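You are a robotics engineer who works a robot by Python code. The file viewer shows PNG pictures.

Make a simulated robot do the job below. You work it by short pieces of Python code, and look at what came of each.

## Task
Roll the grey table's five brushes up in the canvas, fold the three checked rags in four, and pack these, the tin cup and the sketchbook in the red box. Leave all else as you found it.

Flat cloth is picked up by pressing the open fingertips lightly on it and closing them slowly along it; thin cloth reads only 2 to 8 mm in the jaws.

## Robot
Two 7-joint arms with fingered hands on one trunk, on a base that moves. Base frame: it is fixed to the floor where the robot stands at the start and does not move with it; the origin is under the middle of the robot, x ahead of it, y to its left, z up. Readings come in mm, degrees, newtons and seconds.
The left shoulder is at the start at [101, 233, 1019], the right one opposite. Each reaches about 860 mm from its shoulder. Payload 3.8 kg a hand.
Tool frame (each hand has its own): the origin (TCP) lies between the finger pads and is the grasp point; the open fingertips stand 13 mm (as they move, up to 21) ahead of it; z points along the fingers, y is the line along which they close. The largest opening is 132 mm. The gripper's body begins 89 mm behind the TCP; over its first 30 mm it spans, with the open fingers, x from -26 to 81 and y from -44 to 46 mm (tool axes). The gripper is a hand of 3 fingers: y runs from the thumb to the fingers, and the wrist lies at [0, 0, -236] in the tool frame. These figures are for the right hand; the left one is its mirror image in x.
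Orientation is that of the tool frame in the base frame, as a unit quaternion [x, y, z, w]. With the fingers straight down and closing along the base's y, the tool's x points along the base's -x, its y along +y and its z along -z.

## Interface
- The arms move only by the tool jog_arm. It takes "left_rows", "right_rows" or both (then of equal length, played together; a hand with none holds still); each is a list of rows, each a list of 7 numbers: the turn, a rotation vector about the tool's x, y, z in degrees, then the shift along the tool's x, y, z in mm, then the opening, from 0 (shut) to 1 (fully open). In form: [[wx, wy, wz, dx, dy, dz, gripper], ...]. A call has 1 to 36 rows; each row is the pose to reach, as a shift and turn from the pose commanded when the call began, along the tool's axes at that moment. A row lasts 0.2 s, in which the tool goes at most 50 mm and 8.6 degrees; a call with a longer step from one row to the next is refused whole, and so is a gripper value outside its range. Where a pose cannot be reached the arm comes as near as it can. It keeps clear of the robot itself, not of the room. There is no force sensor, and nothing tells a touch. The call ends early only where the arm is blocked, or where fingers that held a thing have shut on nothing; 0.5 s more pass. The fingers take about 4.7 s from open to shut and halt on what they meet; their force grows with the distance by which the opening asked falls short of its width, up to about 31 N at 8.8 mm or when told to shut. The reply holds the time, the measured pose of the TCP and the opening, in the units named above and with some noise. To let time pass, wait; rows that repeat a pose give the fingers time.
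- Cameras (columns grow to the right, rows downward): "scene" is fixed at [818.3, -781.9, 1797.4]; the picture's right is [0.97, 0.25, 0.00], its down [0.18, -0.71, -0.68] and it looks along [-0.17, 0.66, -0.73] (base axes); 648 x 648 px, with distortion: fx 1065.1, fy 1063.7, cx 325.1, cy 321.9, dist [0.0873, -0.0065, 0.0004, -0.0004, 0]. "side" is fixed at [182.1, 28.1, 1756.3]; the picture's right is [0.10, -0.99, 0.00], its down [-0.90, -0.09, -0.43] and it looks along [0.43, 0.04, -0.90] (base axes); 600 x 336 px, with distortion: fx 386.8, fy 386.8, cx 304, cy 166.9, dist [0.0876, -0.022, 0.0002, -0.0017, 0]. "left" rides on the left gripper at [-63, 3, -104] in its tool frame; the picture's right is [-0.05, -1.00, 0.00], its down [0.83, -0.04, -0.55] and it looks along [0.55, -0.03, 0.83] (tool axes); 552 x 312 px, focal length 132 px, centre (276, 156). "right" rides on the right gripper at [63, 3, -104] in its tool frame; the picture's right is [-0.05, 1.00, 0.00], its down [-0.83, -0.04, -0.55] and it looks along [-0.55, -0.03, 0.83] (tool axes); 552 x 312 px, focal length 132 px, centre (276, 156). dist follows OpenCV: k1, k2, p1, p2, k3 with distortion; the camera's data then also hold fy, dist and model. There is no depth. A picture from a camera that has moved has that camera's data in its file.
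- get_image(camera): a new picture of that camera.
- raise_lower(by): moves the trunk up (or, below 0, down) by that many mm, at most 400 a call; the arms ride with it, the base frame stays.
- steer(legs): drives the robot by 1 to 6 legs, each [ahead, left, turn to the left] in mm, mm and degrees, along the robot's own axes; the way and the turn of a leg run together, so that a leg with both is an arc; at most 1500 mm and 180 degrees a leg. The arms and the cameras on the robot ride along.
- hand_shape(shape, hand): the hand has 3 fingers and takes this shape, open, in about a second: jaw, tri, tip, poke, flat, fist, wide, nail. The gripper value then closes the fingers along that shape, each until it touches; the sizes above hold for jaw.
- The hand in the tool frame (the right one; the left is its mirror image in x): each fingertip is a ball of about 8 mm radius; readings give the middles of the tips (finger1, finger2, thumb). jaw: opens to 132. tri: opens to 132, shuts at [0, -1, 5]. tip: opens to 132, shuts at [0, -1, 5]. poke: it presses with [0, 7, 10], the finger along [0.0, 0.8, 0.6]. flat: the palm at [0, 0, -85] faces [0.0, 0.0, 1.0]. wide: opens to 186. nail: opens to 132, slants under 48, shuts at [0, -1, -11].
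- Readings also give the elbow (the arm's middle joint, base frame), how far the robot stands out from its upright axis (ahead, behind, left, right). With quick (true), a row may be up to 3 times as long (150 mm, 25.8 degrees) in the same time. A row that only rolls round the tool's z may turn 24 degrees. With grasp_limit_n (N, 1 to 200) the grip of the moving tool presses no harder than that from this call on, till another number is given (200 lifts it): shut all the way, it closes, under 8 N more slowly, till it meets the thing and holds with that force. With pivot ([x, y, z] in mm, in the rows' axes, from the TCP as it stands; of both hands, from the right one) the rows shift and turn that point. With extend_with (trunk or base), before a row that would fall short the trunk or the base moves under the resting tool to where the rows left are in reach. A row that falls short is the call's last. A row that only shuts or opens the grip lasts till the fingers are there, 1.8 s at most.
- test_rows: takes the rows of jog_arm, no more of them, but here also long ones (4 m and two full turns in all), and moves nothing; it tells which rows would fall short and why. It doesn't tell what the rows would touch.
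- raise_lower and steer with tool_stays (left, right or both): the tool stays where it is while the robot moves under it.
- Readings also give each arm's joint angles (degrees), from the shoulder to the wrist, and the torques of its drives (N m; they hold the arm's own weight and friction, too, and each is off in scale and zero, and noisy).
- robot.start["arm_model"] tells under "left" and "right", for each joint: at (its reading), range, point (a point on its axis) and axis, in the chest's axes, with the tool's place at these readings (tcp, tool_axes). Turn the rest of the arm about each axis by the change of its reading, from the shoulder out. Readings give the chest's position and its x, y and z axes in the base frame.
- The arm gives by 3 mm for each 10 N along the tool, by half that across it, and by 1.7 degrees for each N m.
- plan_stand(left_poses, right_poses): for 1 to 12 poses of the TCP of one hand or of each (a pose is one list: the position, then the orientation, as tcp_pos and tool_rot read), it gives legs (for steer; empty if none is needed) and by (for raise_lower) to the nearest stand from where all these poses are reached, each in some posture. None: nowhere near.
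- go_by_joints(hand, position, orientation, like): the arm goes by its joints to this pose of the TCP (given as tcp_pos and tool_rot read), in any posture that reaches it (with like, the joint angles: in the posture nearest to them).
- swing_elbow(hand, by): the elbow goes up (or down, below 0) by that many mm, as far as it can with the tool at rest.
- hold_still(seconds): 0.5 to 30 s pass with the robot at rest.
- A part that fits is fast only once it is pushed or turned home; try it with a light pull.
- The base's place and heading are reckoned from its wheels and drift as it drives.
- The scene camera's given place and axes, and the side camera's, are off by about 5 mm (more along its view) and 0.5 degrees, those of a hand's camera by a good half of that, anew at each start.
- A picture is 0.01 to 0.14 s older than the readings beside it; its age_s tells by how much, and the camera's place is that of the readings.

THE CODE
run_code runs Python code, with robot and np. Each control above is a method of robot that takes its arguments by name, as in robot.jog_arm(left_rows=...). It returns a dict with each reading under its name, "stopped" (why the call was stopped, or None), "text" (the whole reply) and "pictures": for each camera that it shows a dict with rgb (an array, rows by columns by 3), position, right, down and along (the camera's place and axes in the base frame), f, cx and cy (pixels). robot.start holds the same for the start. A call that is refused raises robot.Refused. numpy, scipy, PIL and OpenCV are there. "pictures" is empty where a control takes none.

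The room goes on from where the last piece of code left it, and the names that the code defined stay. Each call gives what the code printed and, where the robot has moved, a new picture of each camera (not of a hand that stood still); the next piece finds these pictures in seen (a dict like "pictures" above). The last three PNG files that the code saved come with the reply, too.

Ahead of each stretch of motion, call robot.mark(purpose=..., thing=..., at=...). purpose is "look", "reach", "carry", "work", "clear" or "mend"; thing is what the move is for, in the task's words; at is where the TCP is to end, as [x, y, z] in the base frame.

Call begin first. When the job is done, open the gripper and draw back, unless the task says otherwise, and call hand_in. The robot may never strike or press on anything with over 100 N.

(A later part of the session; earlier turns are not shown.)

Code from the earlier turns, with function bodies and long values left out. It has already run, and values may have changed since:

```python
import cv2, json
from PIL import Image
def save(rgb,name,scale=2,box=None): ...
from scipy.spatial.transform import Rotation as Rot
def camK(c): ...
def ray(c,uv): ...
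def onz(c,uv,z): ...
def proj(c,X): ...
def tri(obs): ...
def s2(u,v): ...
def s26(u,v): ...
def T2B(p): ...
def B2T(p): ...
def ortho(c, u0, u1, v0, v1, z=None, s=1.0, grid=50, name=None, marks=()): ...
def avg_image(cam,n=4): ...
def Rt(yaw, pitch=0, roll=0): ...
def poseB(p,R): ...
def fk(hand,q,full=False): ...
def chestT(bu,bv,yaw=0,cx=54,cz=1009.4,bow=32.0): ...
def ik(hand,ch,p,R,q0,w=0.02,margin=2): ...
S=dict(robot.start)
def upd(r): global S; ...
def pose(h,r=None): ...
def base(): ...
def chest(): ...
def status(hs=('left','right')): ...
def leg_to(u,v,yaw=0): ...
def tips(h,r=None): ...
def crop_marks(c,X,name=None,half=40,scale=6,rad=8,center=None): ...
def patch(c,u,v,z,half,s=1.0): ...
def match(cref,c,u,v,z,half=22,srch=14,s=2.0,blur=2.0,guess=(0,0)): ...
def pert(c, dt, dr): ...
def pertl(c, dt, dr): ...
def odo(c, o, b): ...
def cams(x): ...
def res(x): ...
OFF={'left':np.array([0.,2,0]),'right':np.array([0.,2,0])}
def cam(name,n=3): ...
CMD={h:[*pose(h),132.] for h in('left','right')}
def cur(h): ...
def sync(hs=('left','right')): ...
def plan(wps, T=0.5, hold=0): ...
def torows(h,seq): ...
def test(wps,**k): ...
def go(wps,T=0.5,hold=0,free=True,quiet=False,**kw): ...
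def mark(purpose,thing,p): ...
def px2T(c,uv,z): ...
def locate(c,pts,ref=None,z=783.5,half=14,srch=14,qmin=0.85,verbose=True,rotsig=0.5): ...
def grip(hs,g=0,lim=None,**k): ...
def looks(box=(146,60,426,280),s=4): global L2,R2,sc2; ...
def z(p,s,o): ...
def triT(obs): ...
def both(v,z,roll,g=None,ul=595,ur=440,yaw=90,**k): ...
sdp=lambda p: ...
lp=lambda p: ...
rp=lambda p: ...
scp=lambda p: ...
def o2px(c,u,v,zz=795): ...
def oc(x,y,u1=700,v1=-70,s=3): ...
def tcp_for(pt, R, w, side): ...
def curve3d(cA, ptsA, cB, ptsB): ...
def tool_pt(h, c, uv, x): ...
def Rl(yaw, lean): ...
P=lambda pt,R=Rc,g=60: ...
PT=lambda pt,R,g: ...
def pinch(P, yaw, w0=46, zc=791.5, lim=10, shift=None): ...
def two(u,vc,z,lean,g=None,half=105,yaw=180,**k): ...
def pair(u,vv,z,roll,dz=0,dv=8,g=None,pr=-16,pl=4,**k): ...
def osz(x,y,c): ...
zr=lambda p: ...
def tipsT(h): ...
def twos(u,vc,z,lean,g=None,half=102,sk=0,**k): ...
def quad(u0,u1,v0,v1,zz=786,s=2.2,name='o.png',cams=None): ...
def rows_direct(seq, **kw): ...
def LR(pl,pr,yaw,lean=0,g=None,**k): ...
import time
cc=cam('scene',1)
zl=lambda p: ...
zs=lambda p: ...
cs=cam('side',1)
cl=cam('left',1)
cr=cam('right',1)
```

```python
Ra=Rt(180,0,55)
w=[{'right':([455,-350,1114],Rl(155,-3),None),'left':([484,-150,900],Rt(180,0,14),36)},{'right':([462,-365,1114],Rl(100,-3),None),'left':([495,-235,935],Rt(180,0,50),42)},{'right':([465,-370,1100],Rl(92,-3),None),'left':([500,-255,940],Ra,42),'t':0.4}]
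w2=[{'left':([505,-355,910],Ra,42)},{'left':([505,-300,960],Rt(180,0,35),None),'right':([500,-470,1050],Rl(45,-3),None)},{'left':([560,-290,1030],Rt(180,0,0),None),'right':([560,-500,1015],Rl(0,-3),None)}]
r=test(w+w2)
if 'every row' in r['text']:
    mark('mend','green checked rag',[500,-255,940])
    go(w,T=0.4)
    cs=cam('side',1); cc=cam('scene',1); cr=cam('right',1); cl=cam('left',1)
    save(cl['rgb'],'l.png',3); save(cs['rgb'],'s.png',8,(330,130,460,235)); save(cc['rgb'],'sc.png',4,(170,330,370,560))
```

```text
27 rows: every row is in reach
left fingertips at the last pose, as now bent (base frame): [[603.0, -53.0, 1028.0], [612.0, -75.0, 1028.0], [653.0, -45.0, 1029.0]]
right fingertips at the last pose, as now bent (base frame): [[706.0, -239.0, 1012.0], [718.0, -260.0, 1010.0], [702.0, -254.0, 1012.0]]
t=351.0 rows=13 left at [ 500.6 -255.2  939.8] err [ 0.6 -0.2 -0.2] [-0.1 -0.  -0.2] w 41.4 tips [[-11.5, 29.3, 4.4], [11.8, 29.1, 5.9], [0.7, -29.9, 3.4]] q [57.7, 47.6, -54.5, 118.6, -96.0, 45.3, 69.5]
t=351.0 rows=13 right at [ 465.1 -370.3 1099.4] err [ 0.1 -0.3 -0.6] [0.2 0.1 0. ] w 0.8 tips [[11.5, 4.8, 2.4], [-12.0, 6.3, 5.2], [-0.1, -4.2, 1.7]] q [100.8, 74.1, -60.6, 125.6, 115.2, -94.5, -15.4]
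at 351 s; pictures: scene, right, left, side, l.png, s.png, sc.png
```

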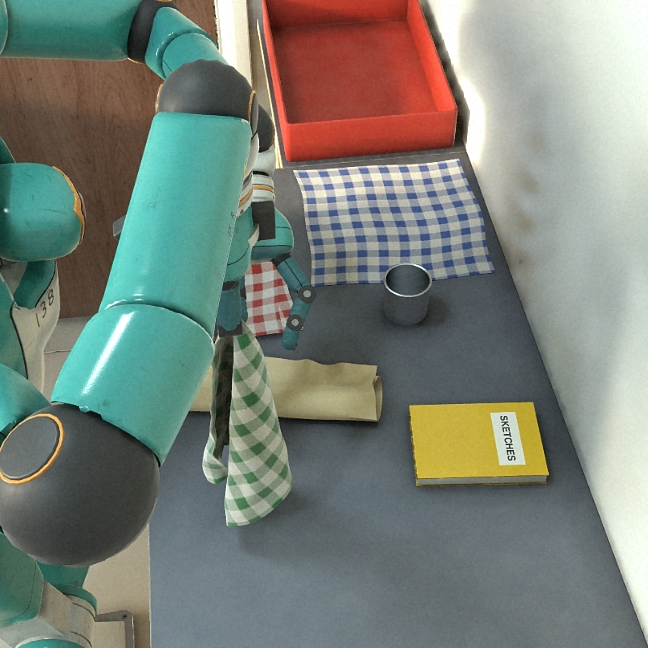

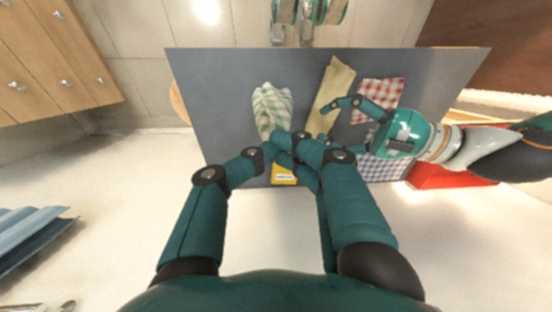

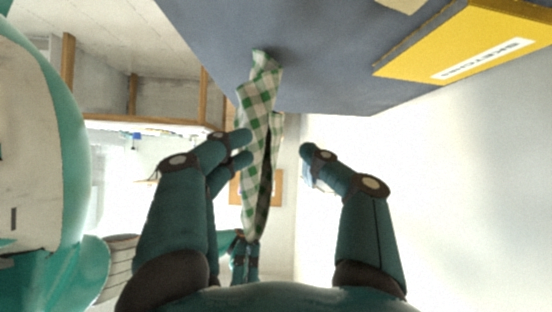

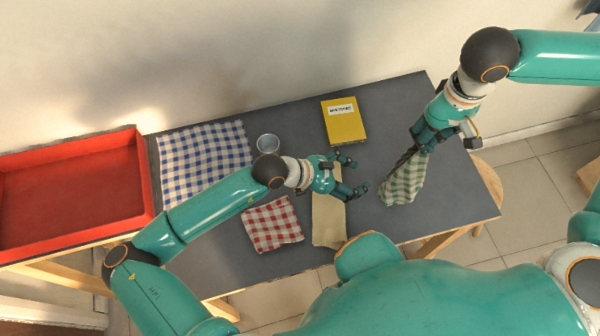

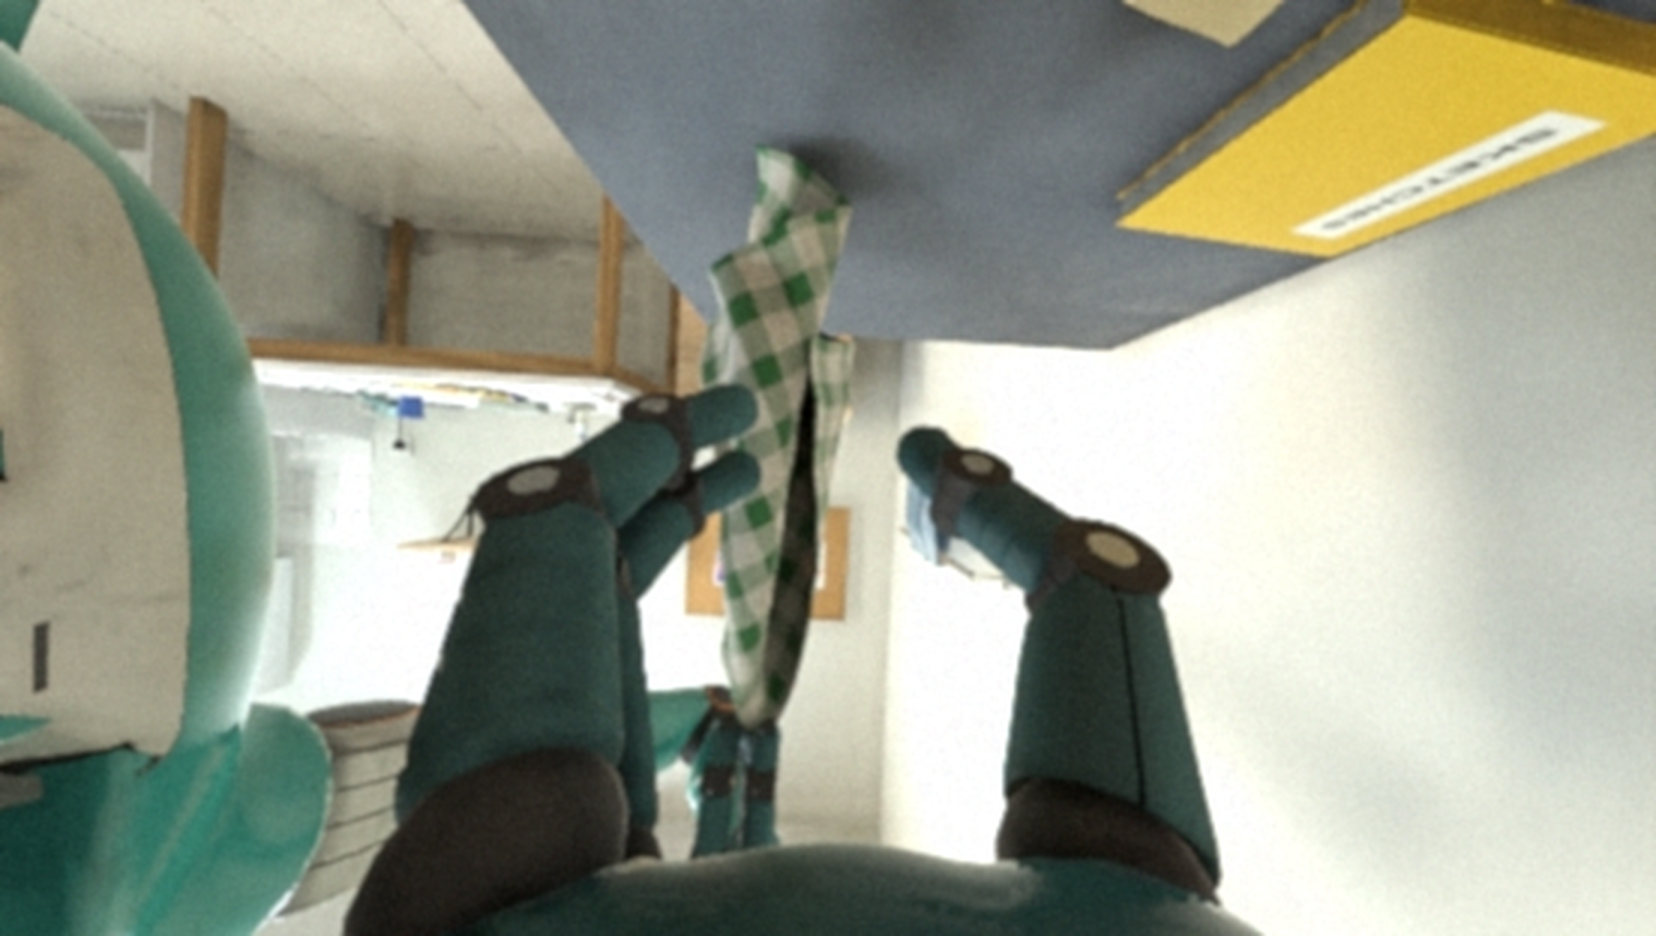

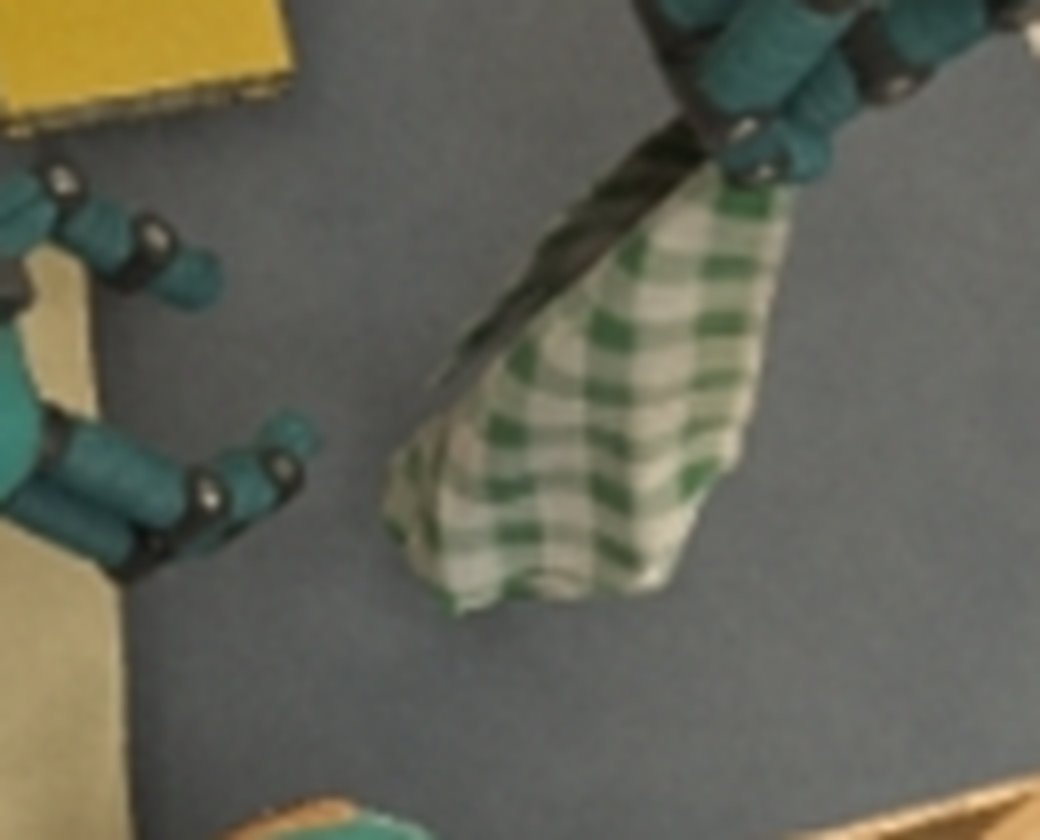

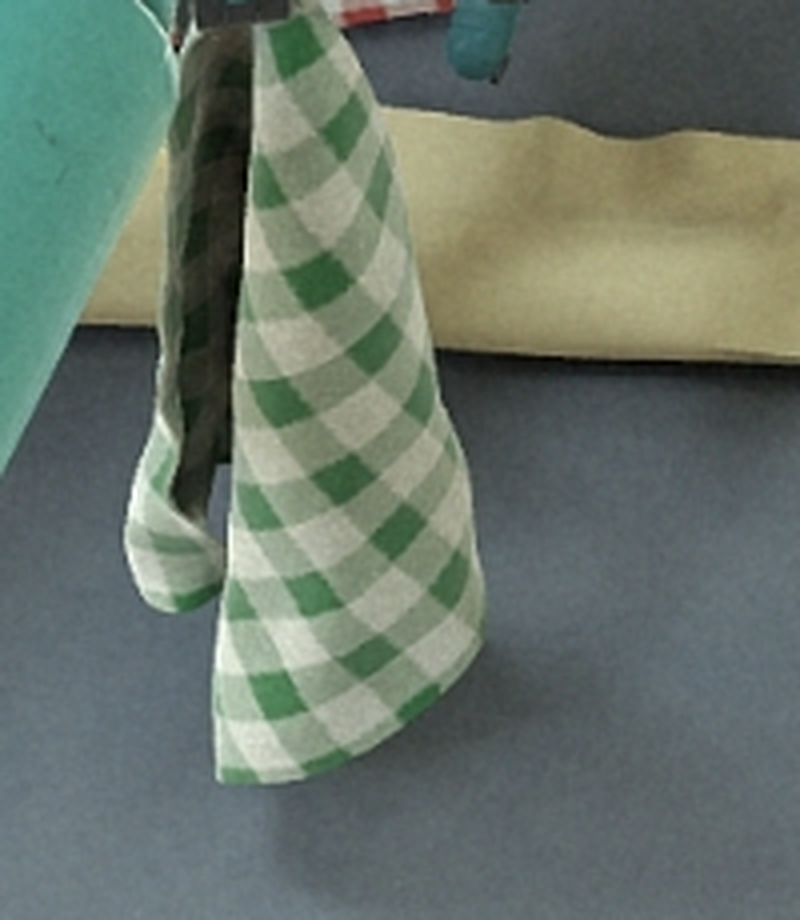

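```python
cs=cam('side',1); cl=cam('left',1); cc=cam('scene',1); cr=cam('right',1)
save(cl['rgb'],'l.png',6,(215,40,325,250)); save(cs['rgb'],'s.png',12,(365,135,440,215)); save(cc['rgb'],'sc.png',4,(170,330,370,560))
print(B2T(cl['position']))
```

```text
[ 496.4 -134.6  948. ]
at 352 s; pictures: l.png, s.png, sc.png
```

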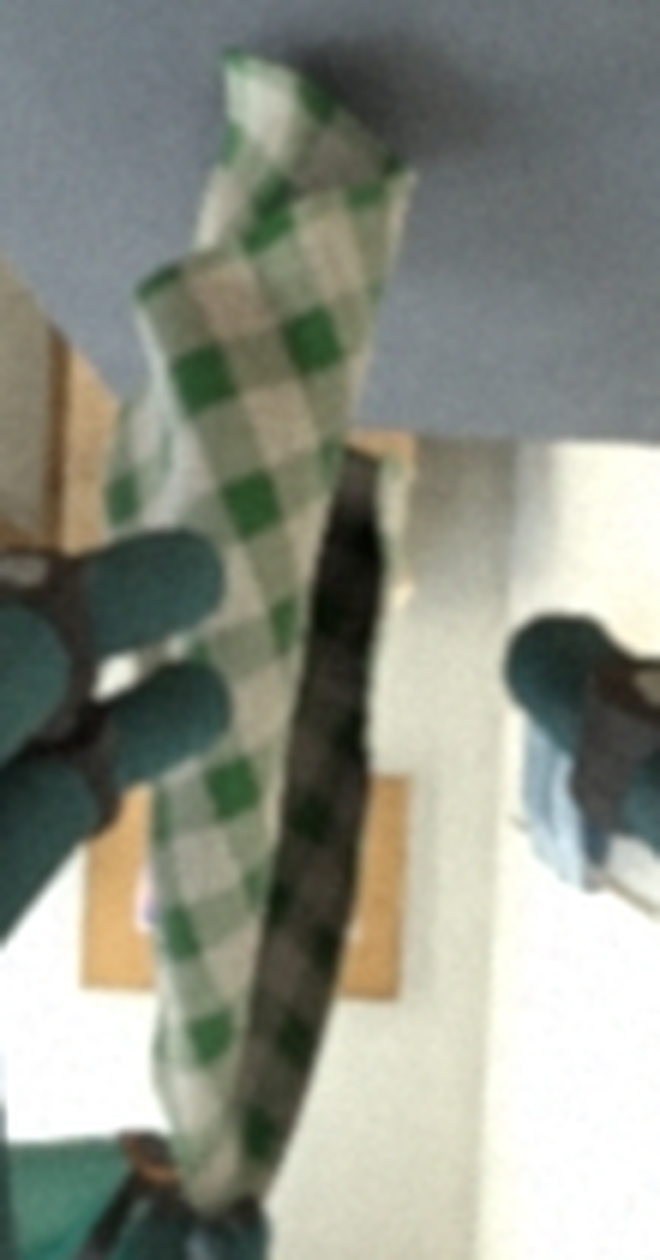

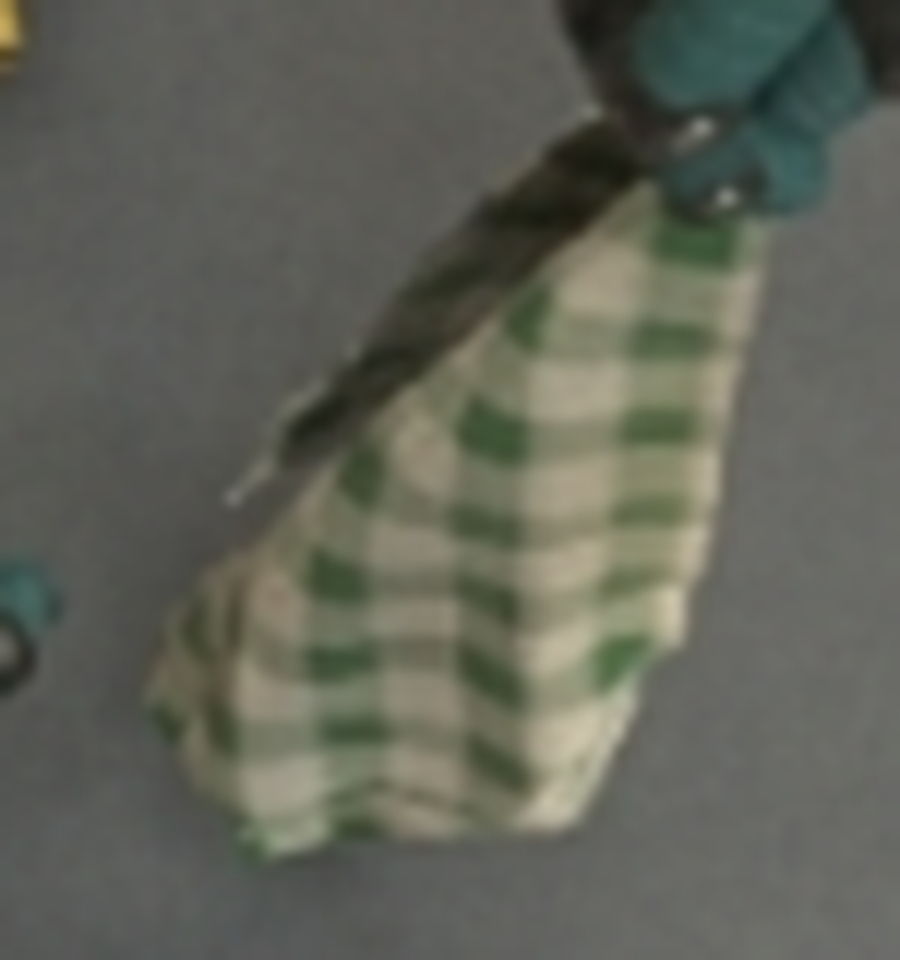

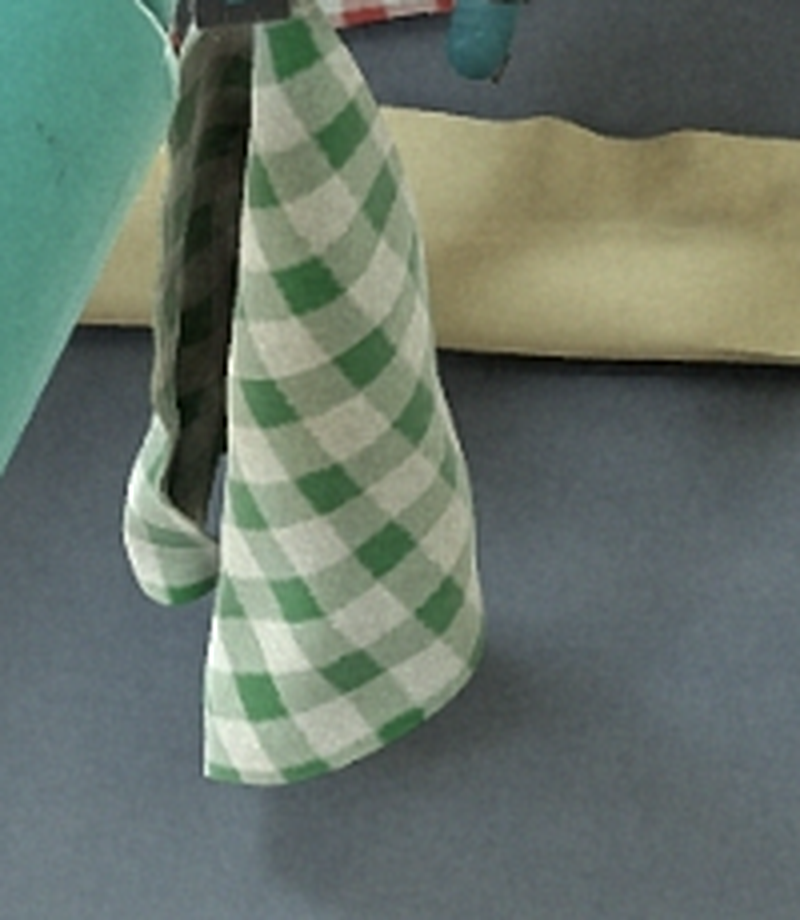

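```python
zl=lambda p:z(p,6,(215,40)); zs=lambda p:z(p,12,(365,135))
for b_ in [(408,600),(385,465),(395,540)]:
    print(b_,triT([(cs,zs((232,500))),(cl,zl(b_))]))
print('edge',curve3d(cs,[zs(p) for p in[(275,460),(330,380),(430,260),(520,170)]],cl,[zl(p) for p in [(385,460),(385,540),(375,700),(355,900),(310,1080),(270,1180)]]))
print('pleat bottom',triT([(cs,zs((148,695))),(cl,zl((412,175)))]))
print('pleat',triT([(cs,zs((258,850))),(cl,zl((138,292)))]))
print('scene bend',triT([(cc,z((480,650),4,(170,330))),(cl,zl((412,440)))]))
ims=[]
for k in range(4):
    c1=cam('left',1); ims.append(cv2.resize(c1['rgb'][95:200,255:300],None,fx=7,fy=7,interpolation=cv2.INTER_CUBIC))
Image.fromarray(np.hstack(ims)).save('l.png')
```

```text
(408, 600) (array([ 500.7, -326.8,  915.8]), [9.7, 9.7])
(385, 465) (array([ 502.8, -337. ,  882.8]), [0.3, 0.3])
(395, 540) (array([ 501.2, -331.4,  901.6]), [5.3, 5.3])
edge [[ 513.5 -353.3  869.5    7.2]
 [ 527.8 -371.2  869.5   13. ]
 [ 548.5 -402.   869.5   20.9]
 [ 563.5 -428.7  869.5   25.1]]
pleat bottom (array([ 499.4, -330.1,  807.5]), [7.7, 7.7])
pleat (array([ 440.4, -325.6,  847.2]), [0.5, 0.5])
scene bend (array([ 512.4, -395.4,  855.2]), [1.2, 1.2])
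at 352 s; pictures: l.png
```

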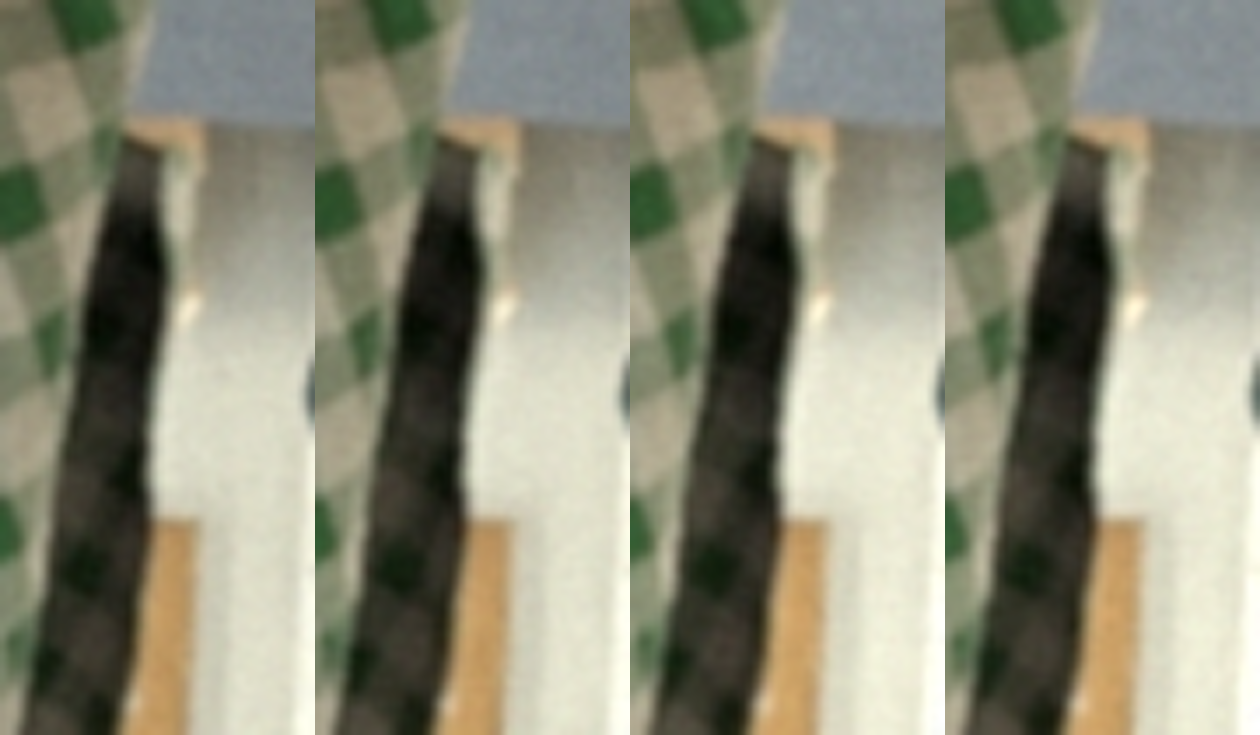

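```python
Rb=Rot.from_euler('z',-18,degrees=True).as_matrix()@Rt(180,0,68)
w=[{'left':P([492,-312,902],Rb,30),'v':100}]
r=test(w+[{'left':P([500,-362,897],Rb,22)}])
if 'every row' in r['text']:
    mark('mend','green checked rag',[510,-355,898])
    go(w,T=0.3)
    cs=cam('side',1); cl=cam('left',1)
    print(tipsT('left'))
    save(cl['rgb'],'l.png',5,(190,40,360,220)); save(cs['rgb'],'s.png',10,(350,135,440,215))
```

```text
8 rows: every row is in reach
left fingertips at the last pose, as now bent (base frame): [[591.0, -140.0, 889.0], [591.0, -149.0, 911.0], [650.0, -139.0, 901.0]]
t=353.6 rows=5 left at [ 515.2 -314.7  904.2] err [ 0.2 -0.1  0.3] [-0.1  0.2 -0.1] w 29.6 tips [[-11.9, 23.1, 4.8], [12.1, 24.2, 5.5], [0.5, -24.4, 4.5]] q [54.7, 29.5, -50.8, 89.2, -68.1, 55.5, 22.9]
[[ 493.2 -307.5  891.4]
 [ 489.3 -316.3  913.4]
 [ 537.1 -326.4  902.9]]
at 354 s; pictures: scene, left, side, l.png, s.png
```

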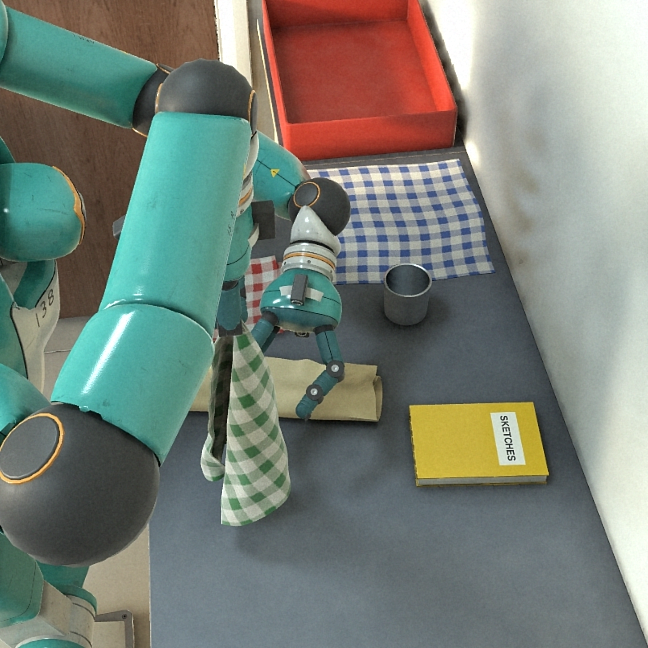

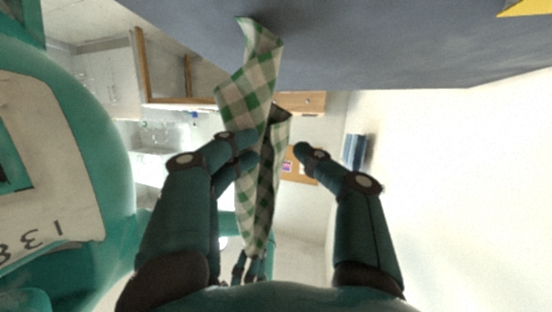

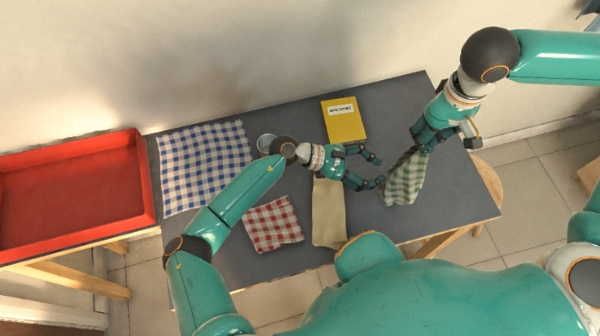

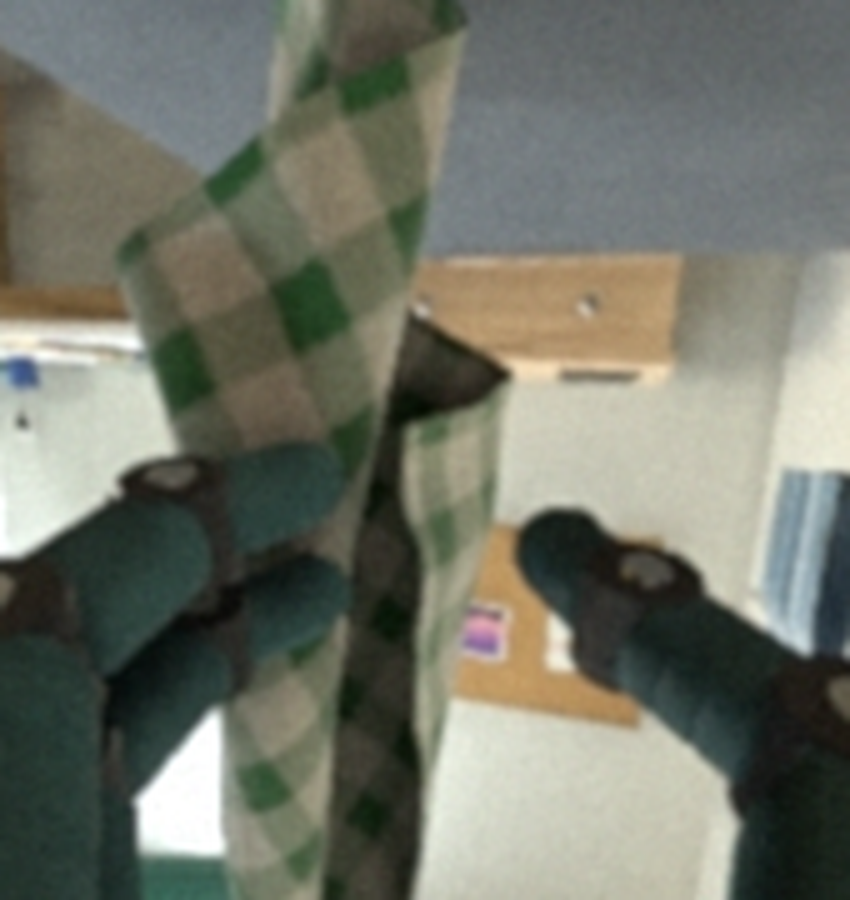

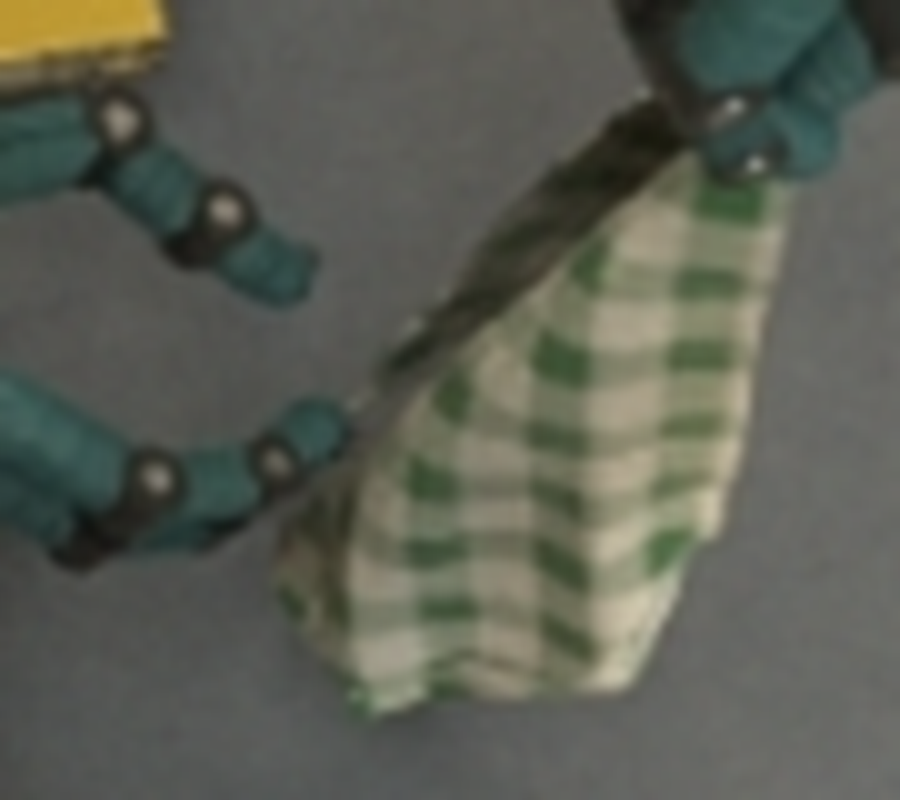

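```python
zl=lambda p:z(p,5,(190,40)); zs=lambda p:z(p,10,(350,135))
print(triT([(cs,zs((345,410))),(cl,zl((405,425)))]))
print(triT([(cs,zs((385,370))),(cl,zl((512,378)))]))
def ray_at_v(c,uv,v):
    o=B2T(c['position']); p=px2T(c,uv,o[2]+1) 
    d=B2T(np.array(c['right'])*(uv[0]-c['cx'])/c['f']+np.array(c['down'])*(uv[1]-c['cy'])/c['f']+np.array(c['along']))
    return o+d*(v-o[1])/d[1]
for v_ in(-330,-337,-345):
    print(v_,[ray_at_v(cl,zl(p),v_).round().tolist() for p in[(405,425),(420,580),(418,800),(378,440),(350,600)]])
```

```text
(array([ 502.3, -337.4,  881.5]), [2.2, 2.2])
(array([ 518.1, -357. ,  868. ]), [0.9, 0.9])
-330 [[503.0, -330.0, 881.0], [508.0, -330.0, 912.0], [510.0, -330.0, 963.0], [497.0, -330.0, 884.0], [492.0, -330.0, 919.0]]
-337 [[500.0, -337.0, 881.0], [505.0, -337.0, 914.0], [508.0, -337.0, 967.0], [494.0, -337.0, 884.0], [489.0, -337.0, 920.0]]
-345 [[498.0, -345.0, 880.0], [503.0, -345.0, 916.0], [505.0, -345.0, 972.0], [491.0, -345.0, 884.0], [485.0, -345.0, 923.0]]
at 354 s; pictures: none, as the robot has not moved
```

```python
mark('mend','green checked rag',[515,-364,897])
go([{'left':P([493,-330,897],Rb,30),'v':60},{'left':P([494,-350,896],Rb,28),'v':50},{'left':P([503,-364,896],Rb,22),'v':45}],T=0.2)
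cs=cam('side',1); cl=cam('left',1); cc=cam('scene',1)
print(tipsT('left'))
save(cl['rgb'],'l.png',5,(190,40,360,220)); save(cs['rgb'],'s.png',10,(350,135,440,215)); save(cc['rgb'],'sc.png',4,(170,330,370,560))
```

```text
t=355.2 rows=6 left at [ 522.1 -365.5  897.8] err [-0.1 -0.1 -0.1] [-0.1  0.1 -0. ] w 22.4 tips [[-11.8, 17.1, 4.0], [11.6, 17.8, 4.2], [0.6, -16.8, 2.8]] q [58.3, 22.0, -53.0, 81.5, -69.6, 53.6, 22.7]
[[ 506.  -359.5  885.4]
 [ 502.6 -367.8  907. ]
 [ 537.2 -373.3  897.3]]
at 356 s; pictures: scene, left, side, l.png, s.png, sc.png
```

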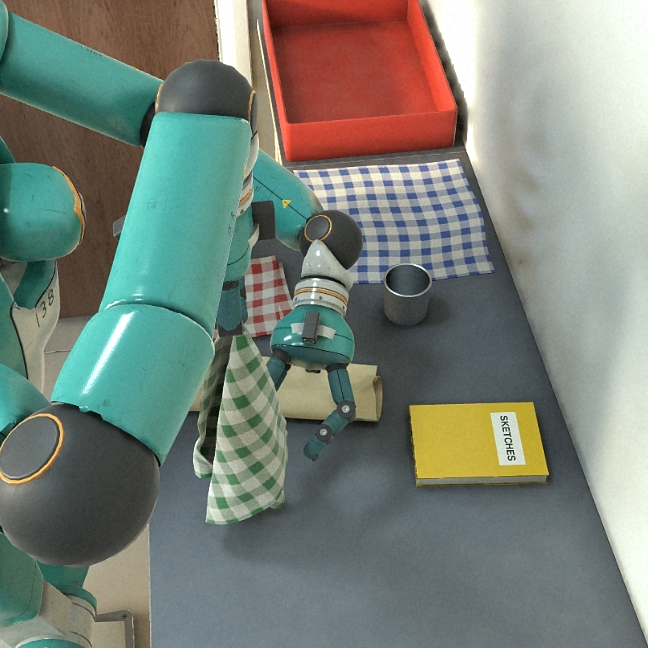

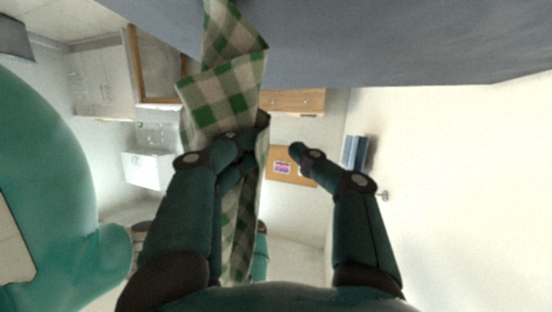

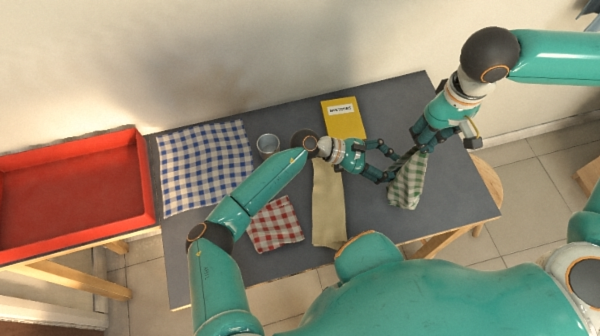

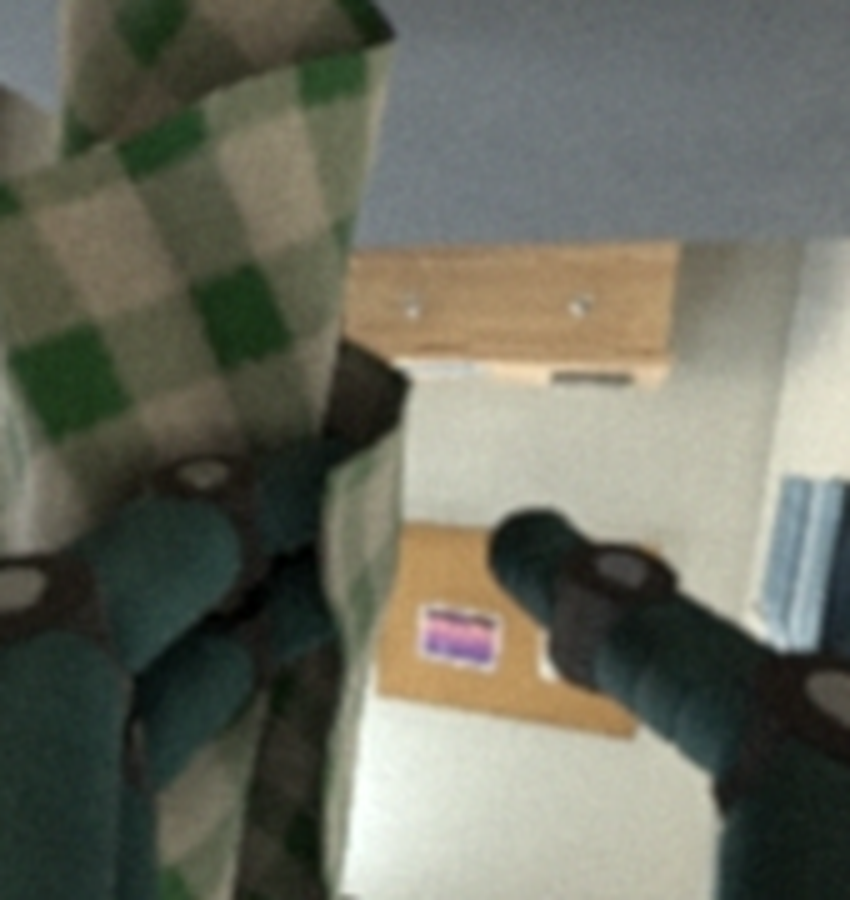

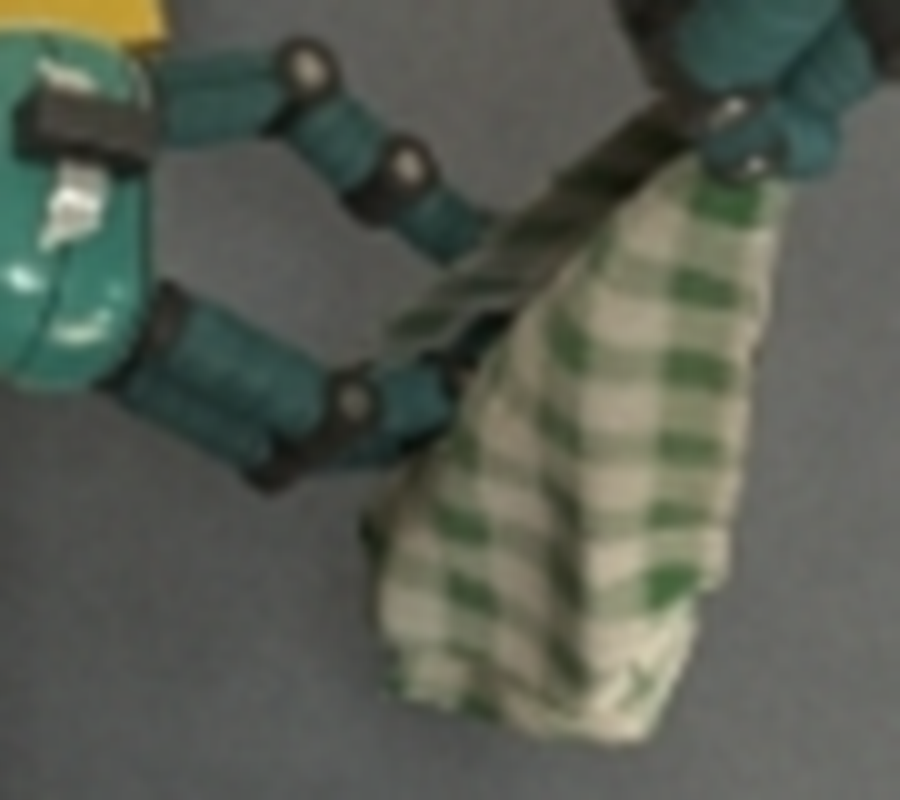

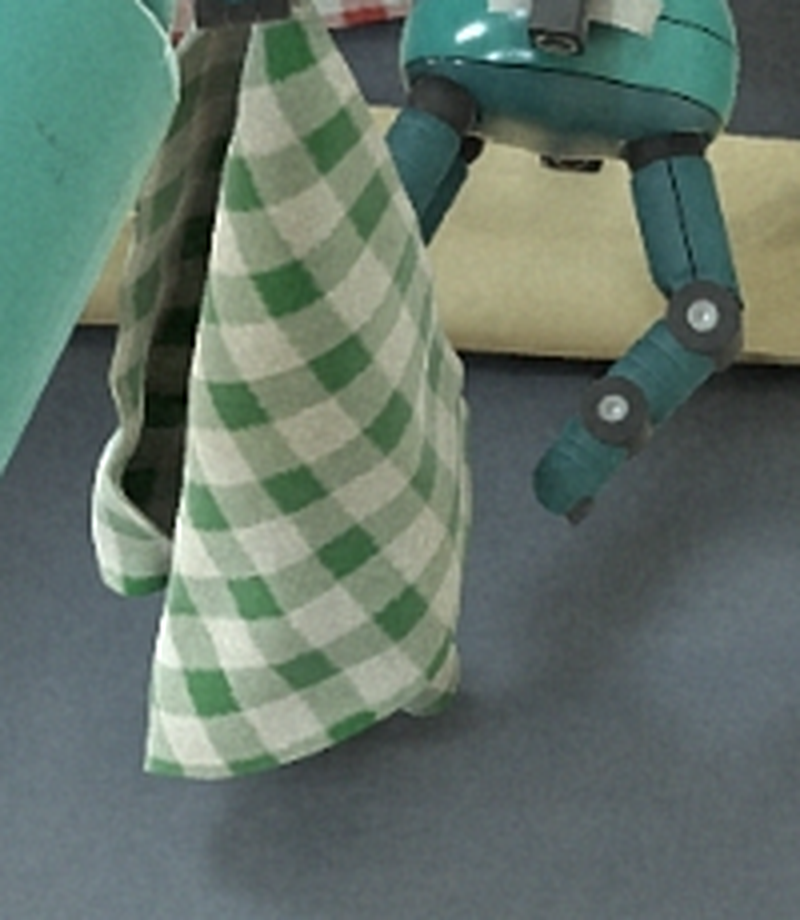

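```python
mark('mend','green checked rag',[518,-364,896])
p0=CMD['left'][0]-OFF['left']
go([{'left':(p0+[-4,0,-1],Rb,8),'gv':26}],T=0.0)
grip(['left'],0,12)
cl=cam('left',2)
save(cl['rgb'],'l.png',5,(190,40,360,220))
```

```text
t=356.7 rows=3 left at [ 518.6 -365.2  896.6] err [ 0.4  0.2 -0.3] [0.1 0.1 0. ] w 12.7 tips [[-12.7, 12.6, 4.9], [12.3, 13.5, 4.4], [0.6, -13.6, 2.8]] q [58.0, 22.2, -53.3, 82.4, -70.0, 53.1, 23.1]
t=357.6 rows=1 left at [ 518.7 -365.3  896.7] err [ 0.4  0.1 -0.1] [-0.1  0.  -0. ] w 0.0 tips [[-11.8, 5.2, 7.1], [12.1, 5.4, 6.6], [0.1, -7.0, 6.6]] q [58.0, 22.2, -53.3, 82.4, -70.0, 53.2, 23.1]
at 358 s; pictures: scene, left, side, l.png
```

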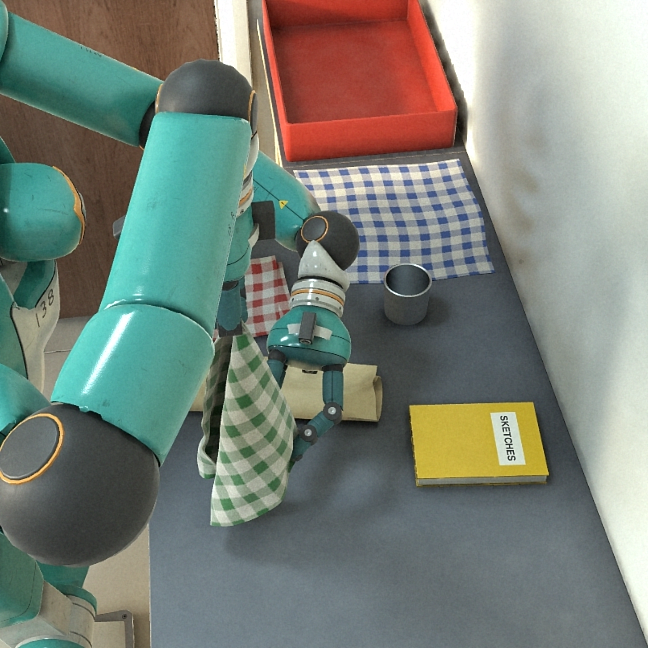

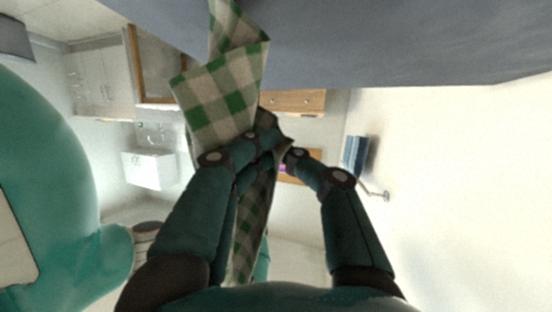

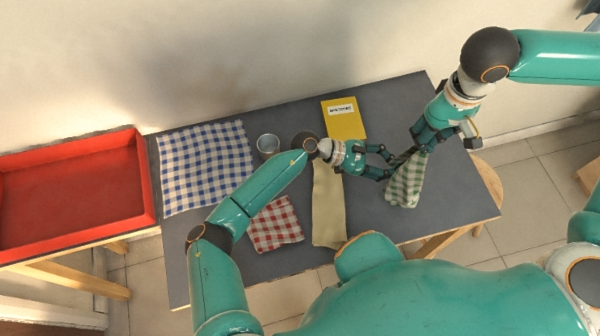

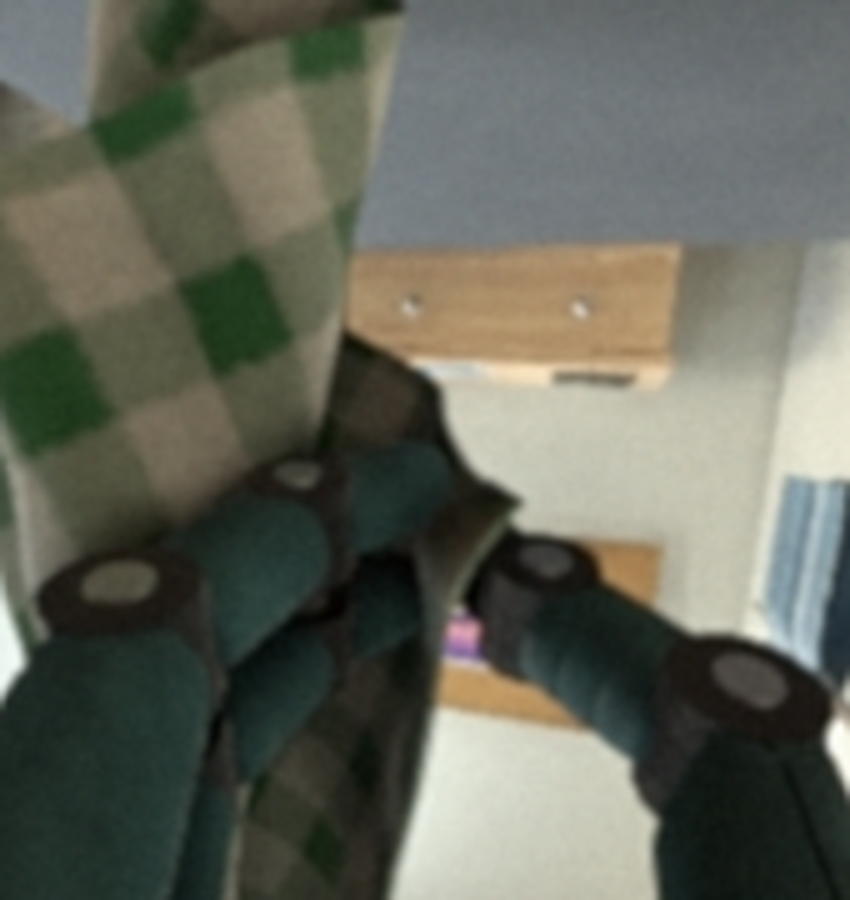

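```python
Rz=lambda a:Rot.from_euler('z',a,degrees=True).as_matrix()
w=[{'left':([485,-335,940],Rz(-10)@Rt(180,0,50),None),'right':([457,-436,1112],Rt(122,0,-8),None),'v':150},
   {'left':([442,-309,992],Rz(-4)@Rt(180,0,28),None),'right':([432,-483,1090],Rt(152,0,-18),None),'v':150},
   {'left':([400,-299,1040],Rt(180,0,5),None),'right':([400,-501,1040],Rt(180,0,-28),None),'v':150}]
wl=[{'left':([385,-299,1012],Rt(180,0,5),None),'right':([385,-501,1012],Rt(180,0,-28),None)},{'left':([440,-299,985],Rt(180,0,5),None),'right':([440,-501,985],Rt(180,0,-28),None)},{'left':([630,-299,803],Rt(180,0,5),None),'right':([630,-501,803],Rt(180,0,-8),None)}]
r=test(w+wl)
if 'every row' in r['text']:
    mark('mend','green checked rag',[400,-299,1040])
    go(w,T=0.4)
    cs=cam('side',1); cc=cam('scene',1); cr=cam('right',1); cl=cam('left',1)
    save(cr['rgb'],'r.png',4,(190,40,370,265)); save(cl['rgb'],'l.png',5,(215,75,345,265)); save(cs['rgb'],'s.png',6,(350,130,520,260))
```

```text
22 rows: every row is in reach
left fingertips at the last pose, as now bent (base frame): [[690.0, -27.0, 799.0], [699.0, -50.0, 802.0], [704.0, -35.0, 801.0]]
right fingertips at the last pose, as now bent (base frame): [[772.0, -239.0, 798.0], [760.0, -217.0, 800.0], [775.0, -225.0, 801.0]]
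t=361.7 rows=13 left at [ 399.3 -299.1 1040. ] err [-0.7 -0.1  0. ] [ 0.2 -0.1 -0. ] w 0.0 tips [[-12.3, 3.8, 5.9], [12.8, 4.6, 6.6], [0.3, -4.8, 5.1]] q [108.6, 22.9, -66.1, 110.9, -80.1, 89.2, 112.5]
t=361.7 rows=13 right at [ 399.9 -500.8 1039.8] err [-0.1  0.2 -0.2] [ 0.1 -0.  -0.1] w 0.8 tips [[11.5, 4.8, 2.4], [-12.0, 6.3, 5.2], [-0.1, -4.2, 1.7]] q [72.3, 121.9, -65.0, 132.9, 136.0, -64.0, -160.5]
at 362 s; pictures: scene, right, left, side, r.png, l.png, s.png
```

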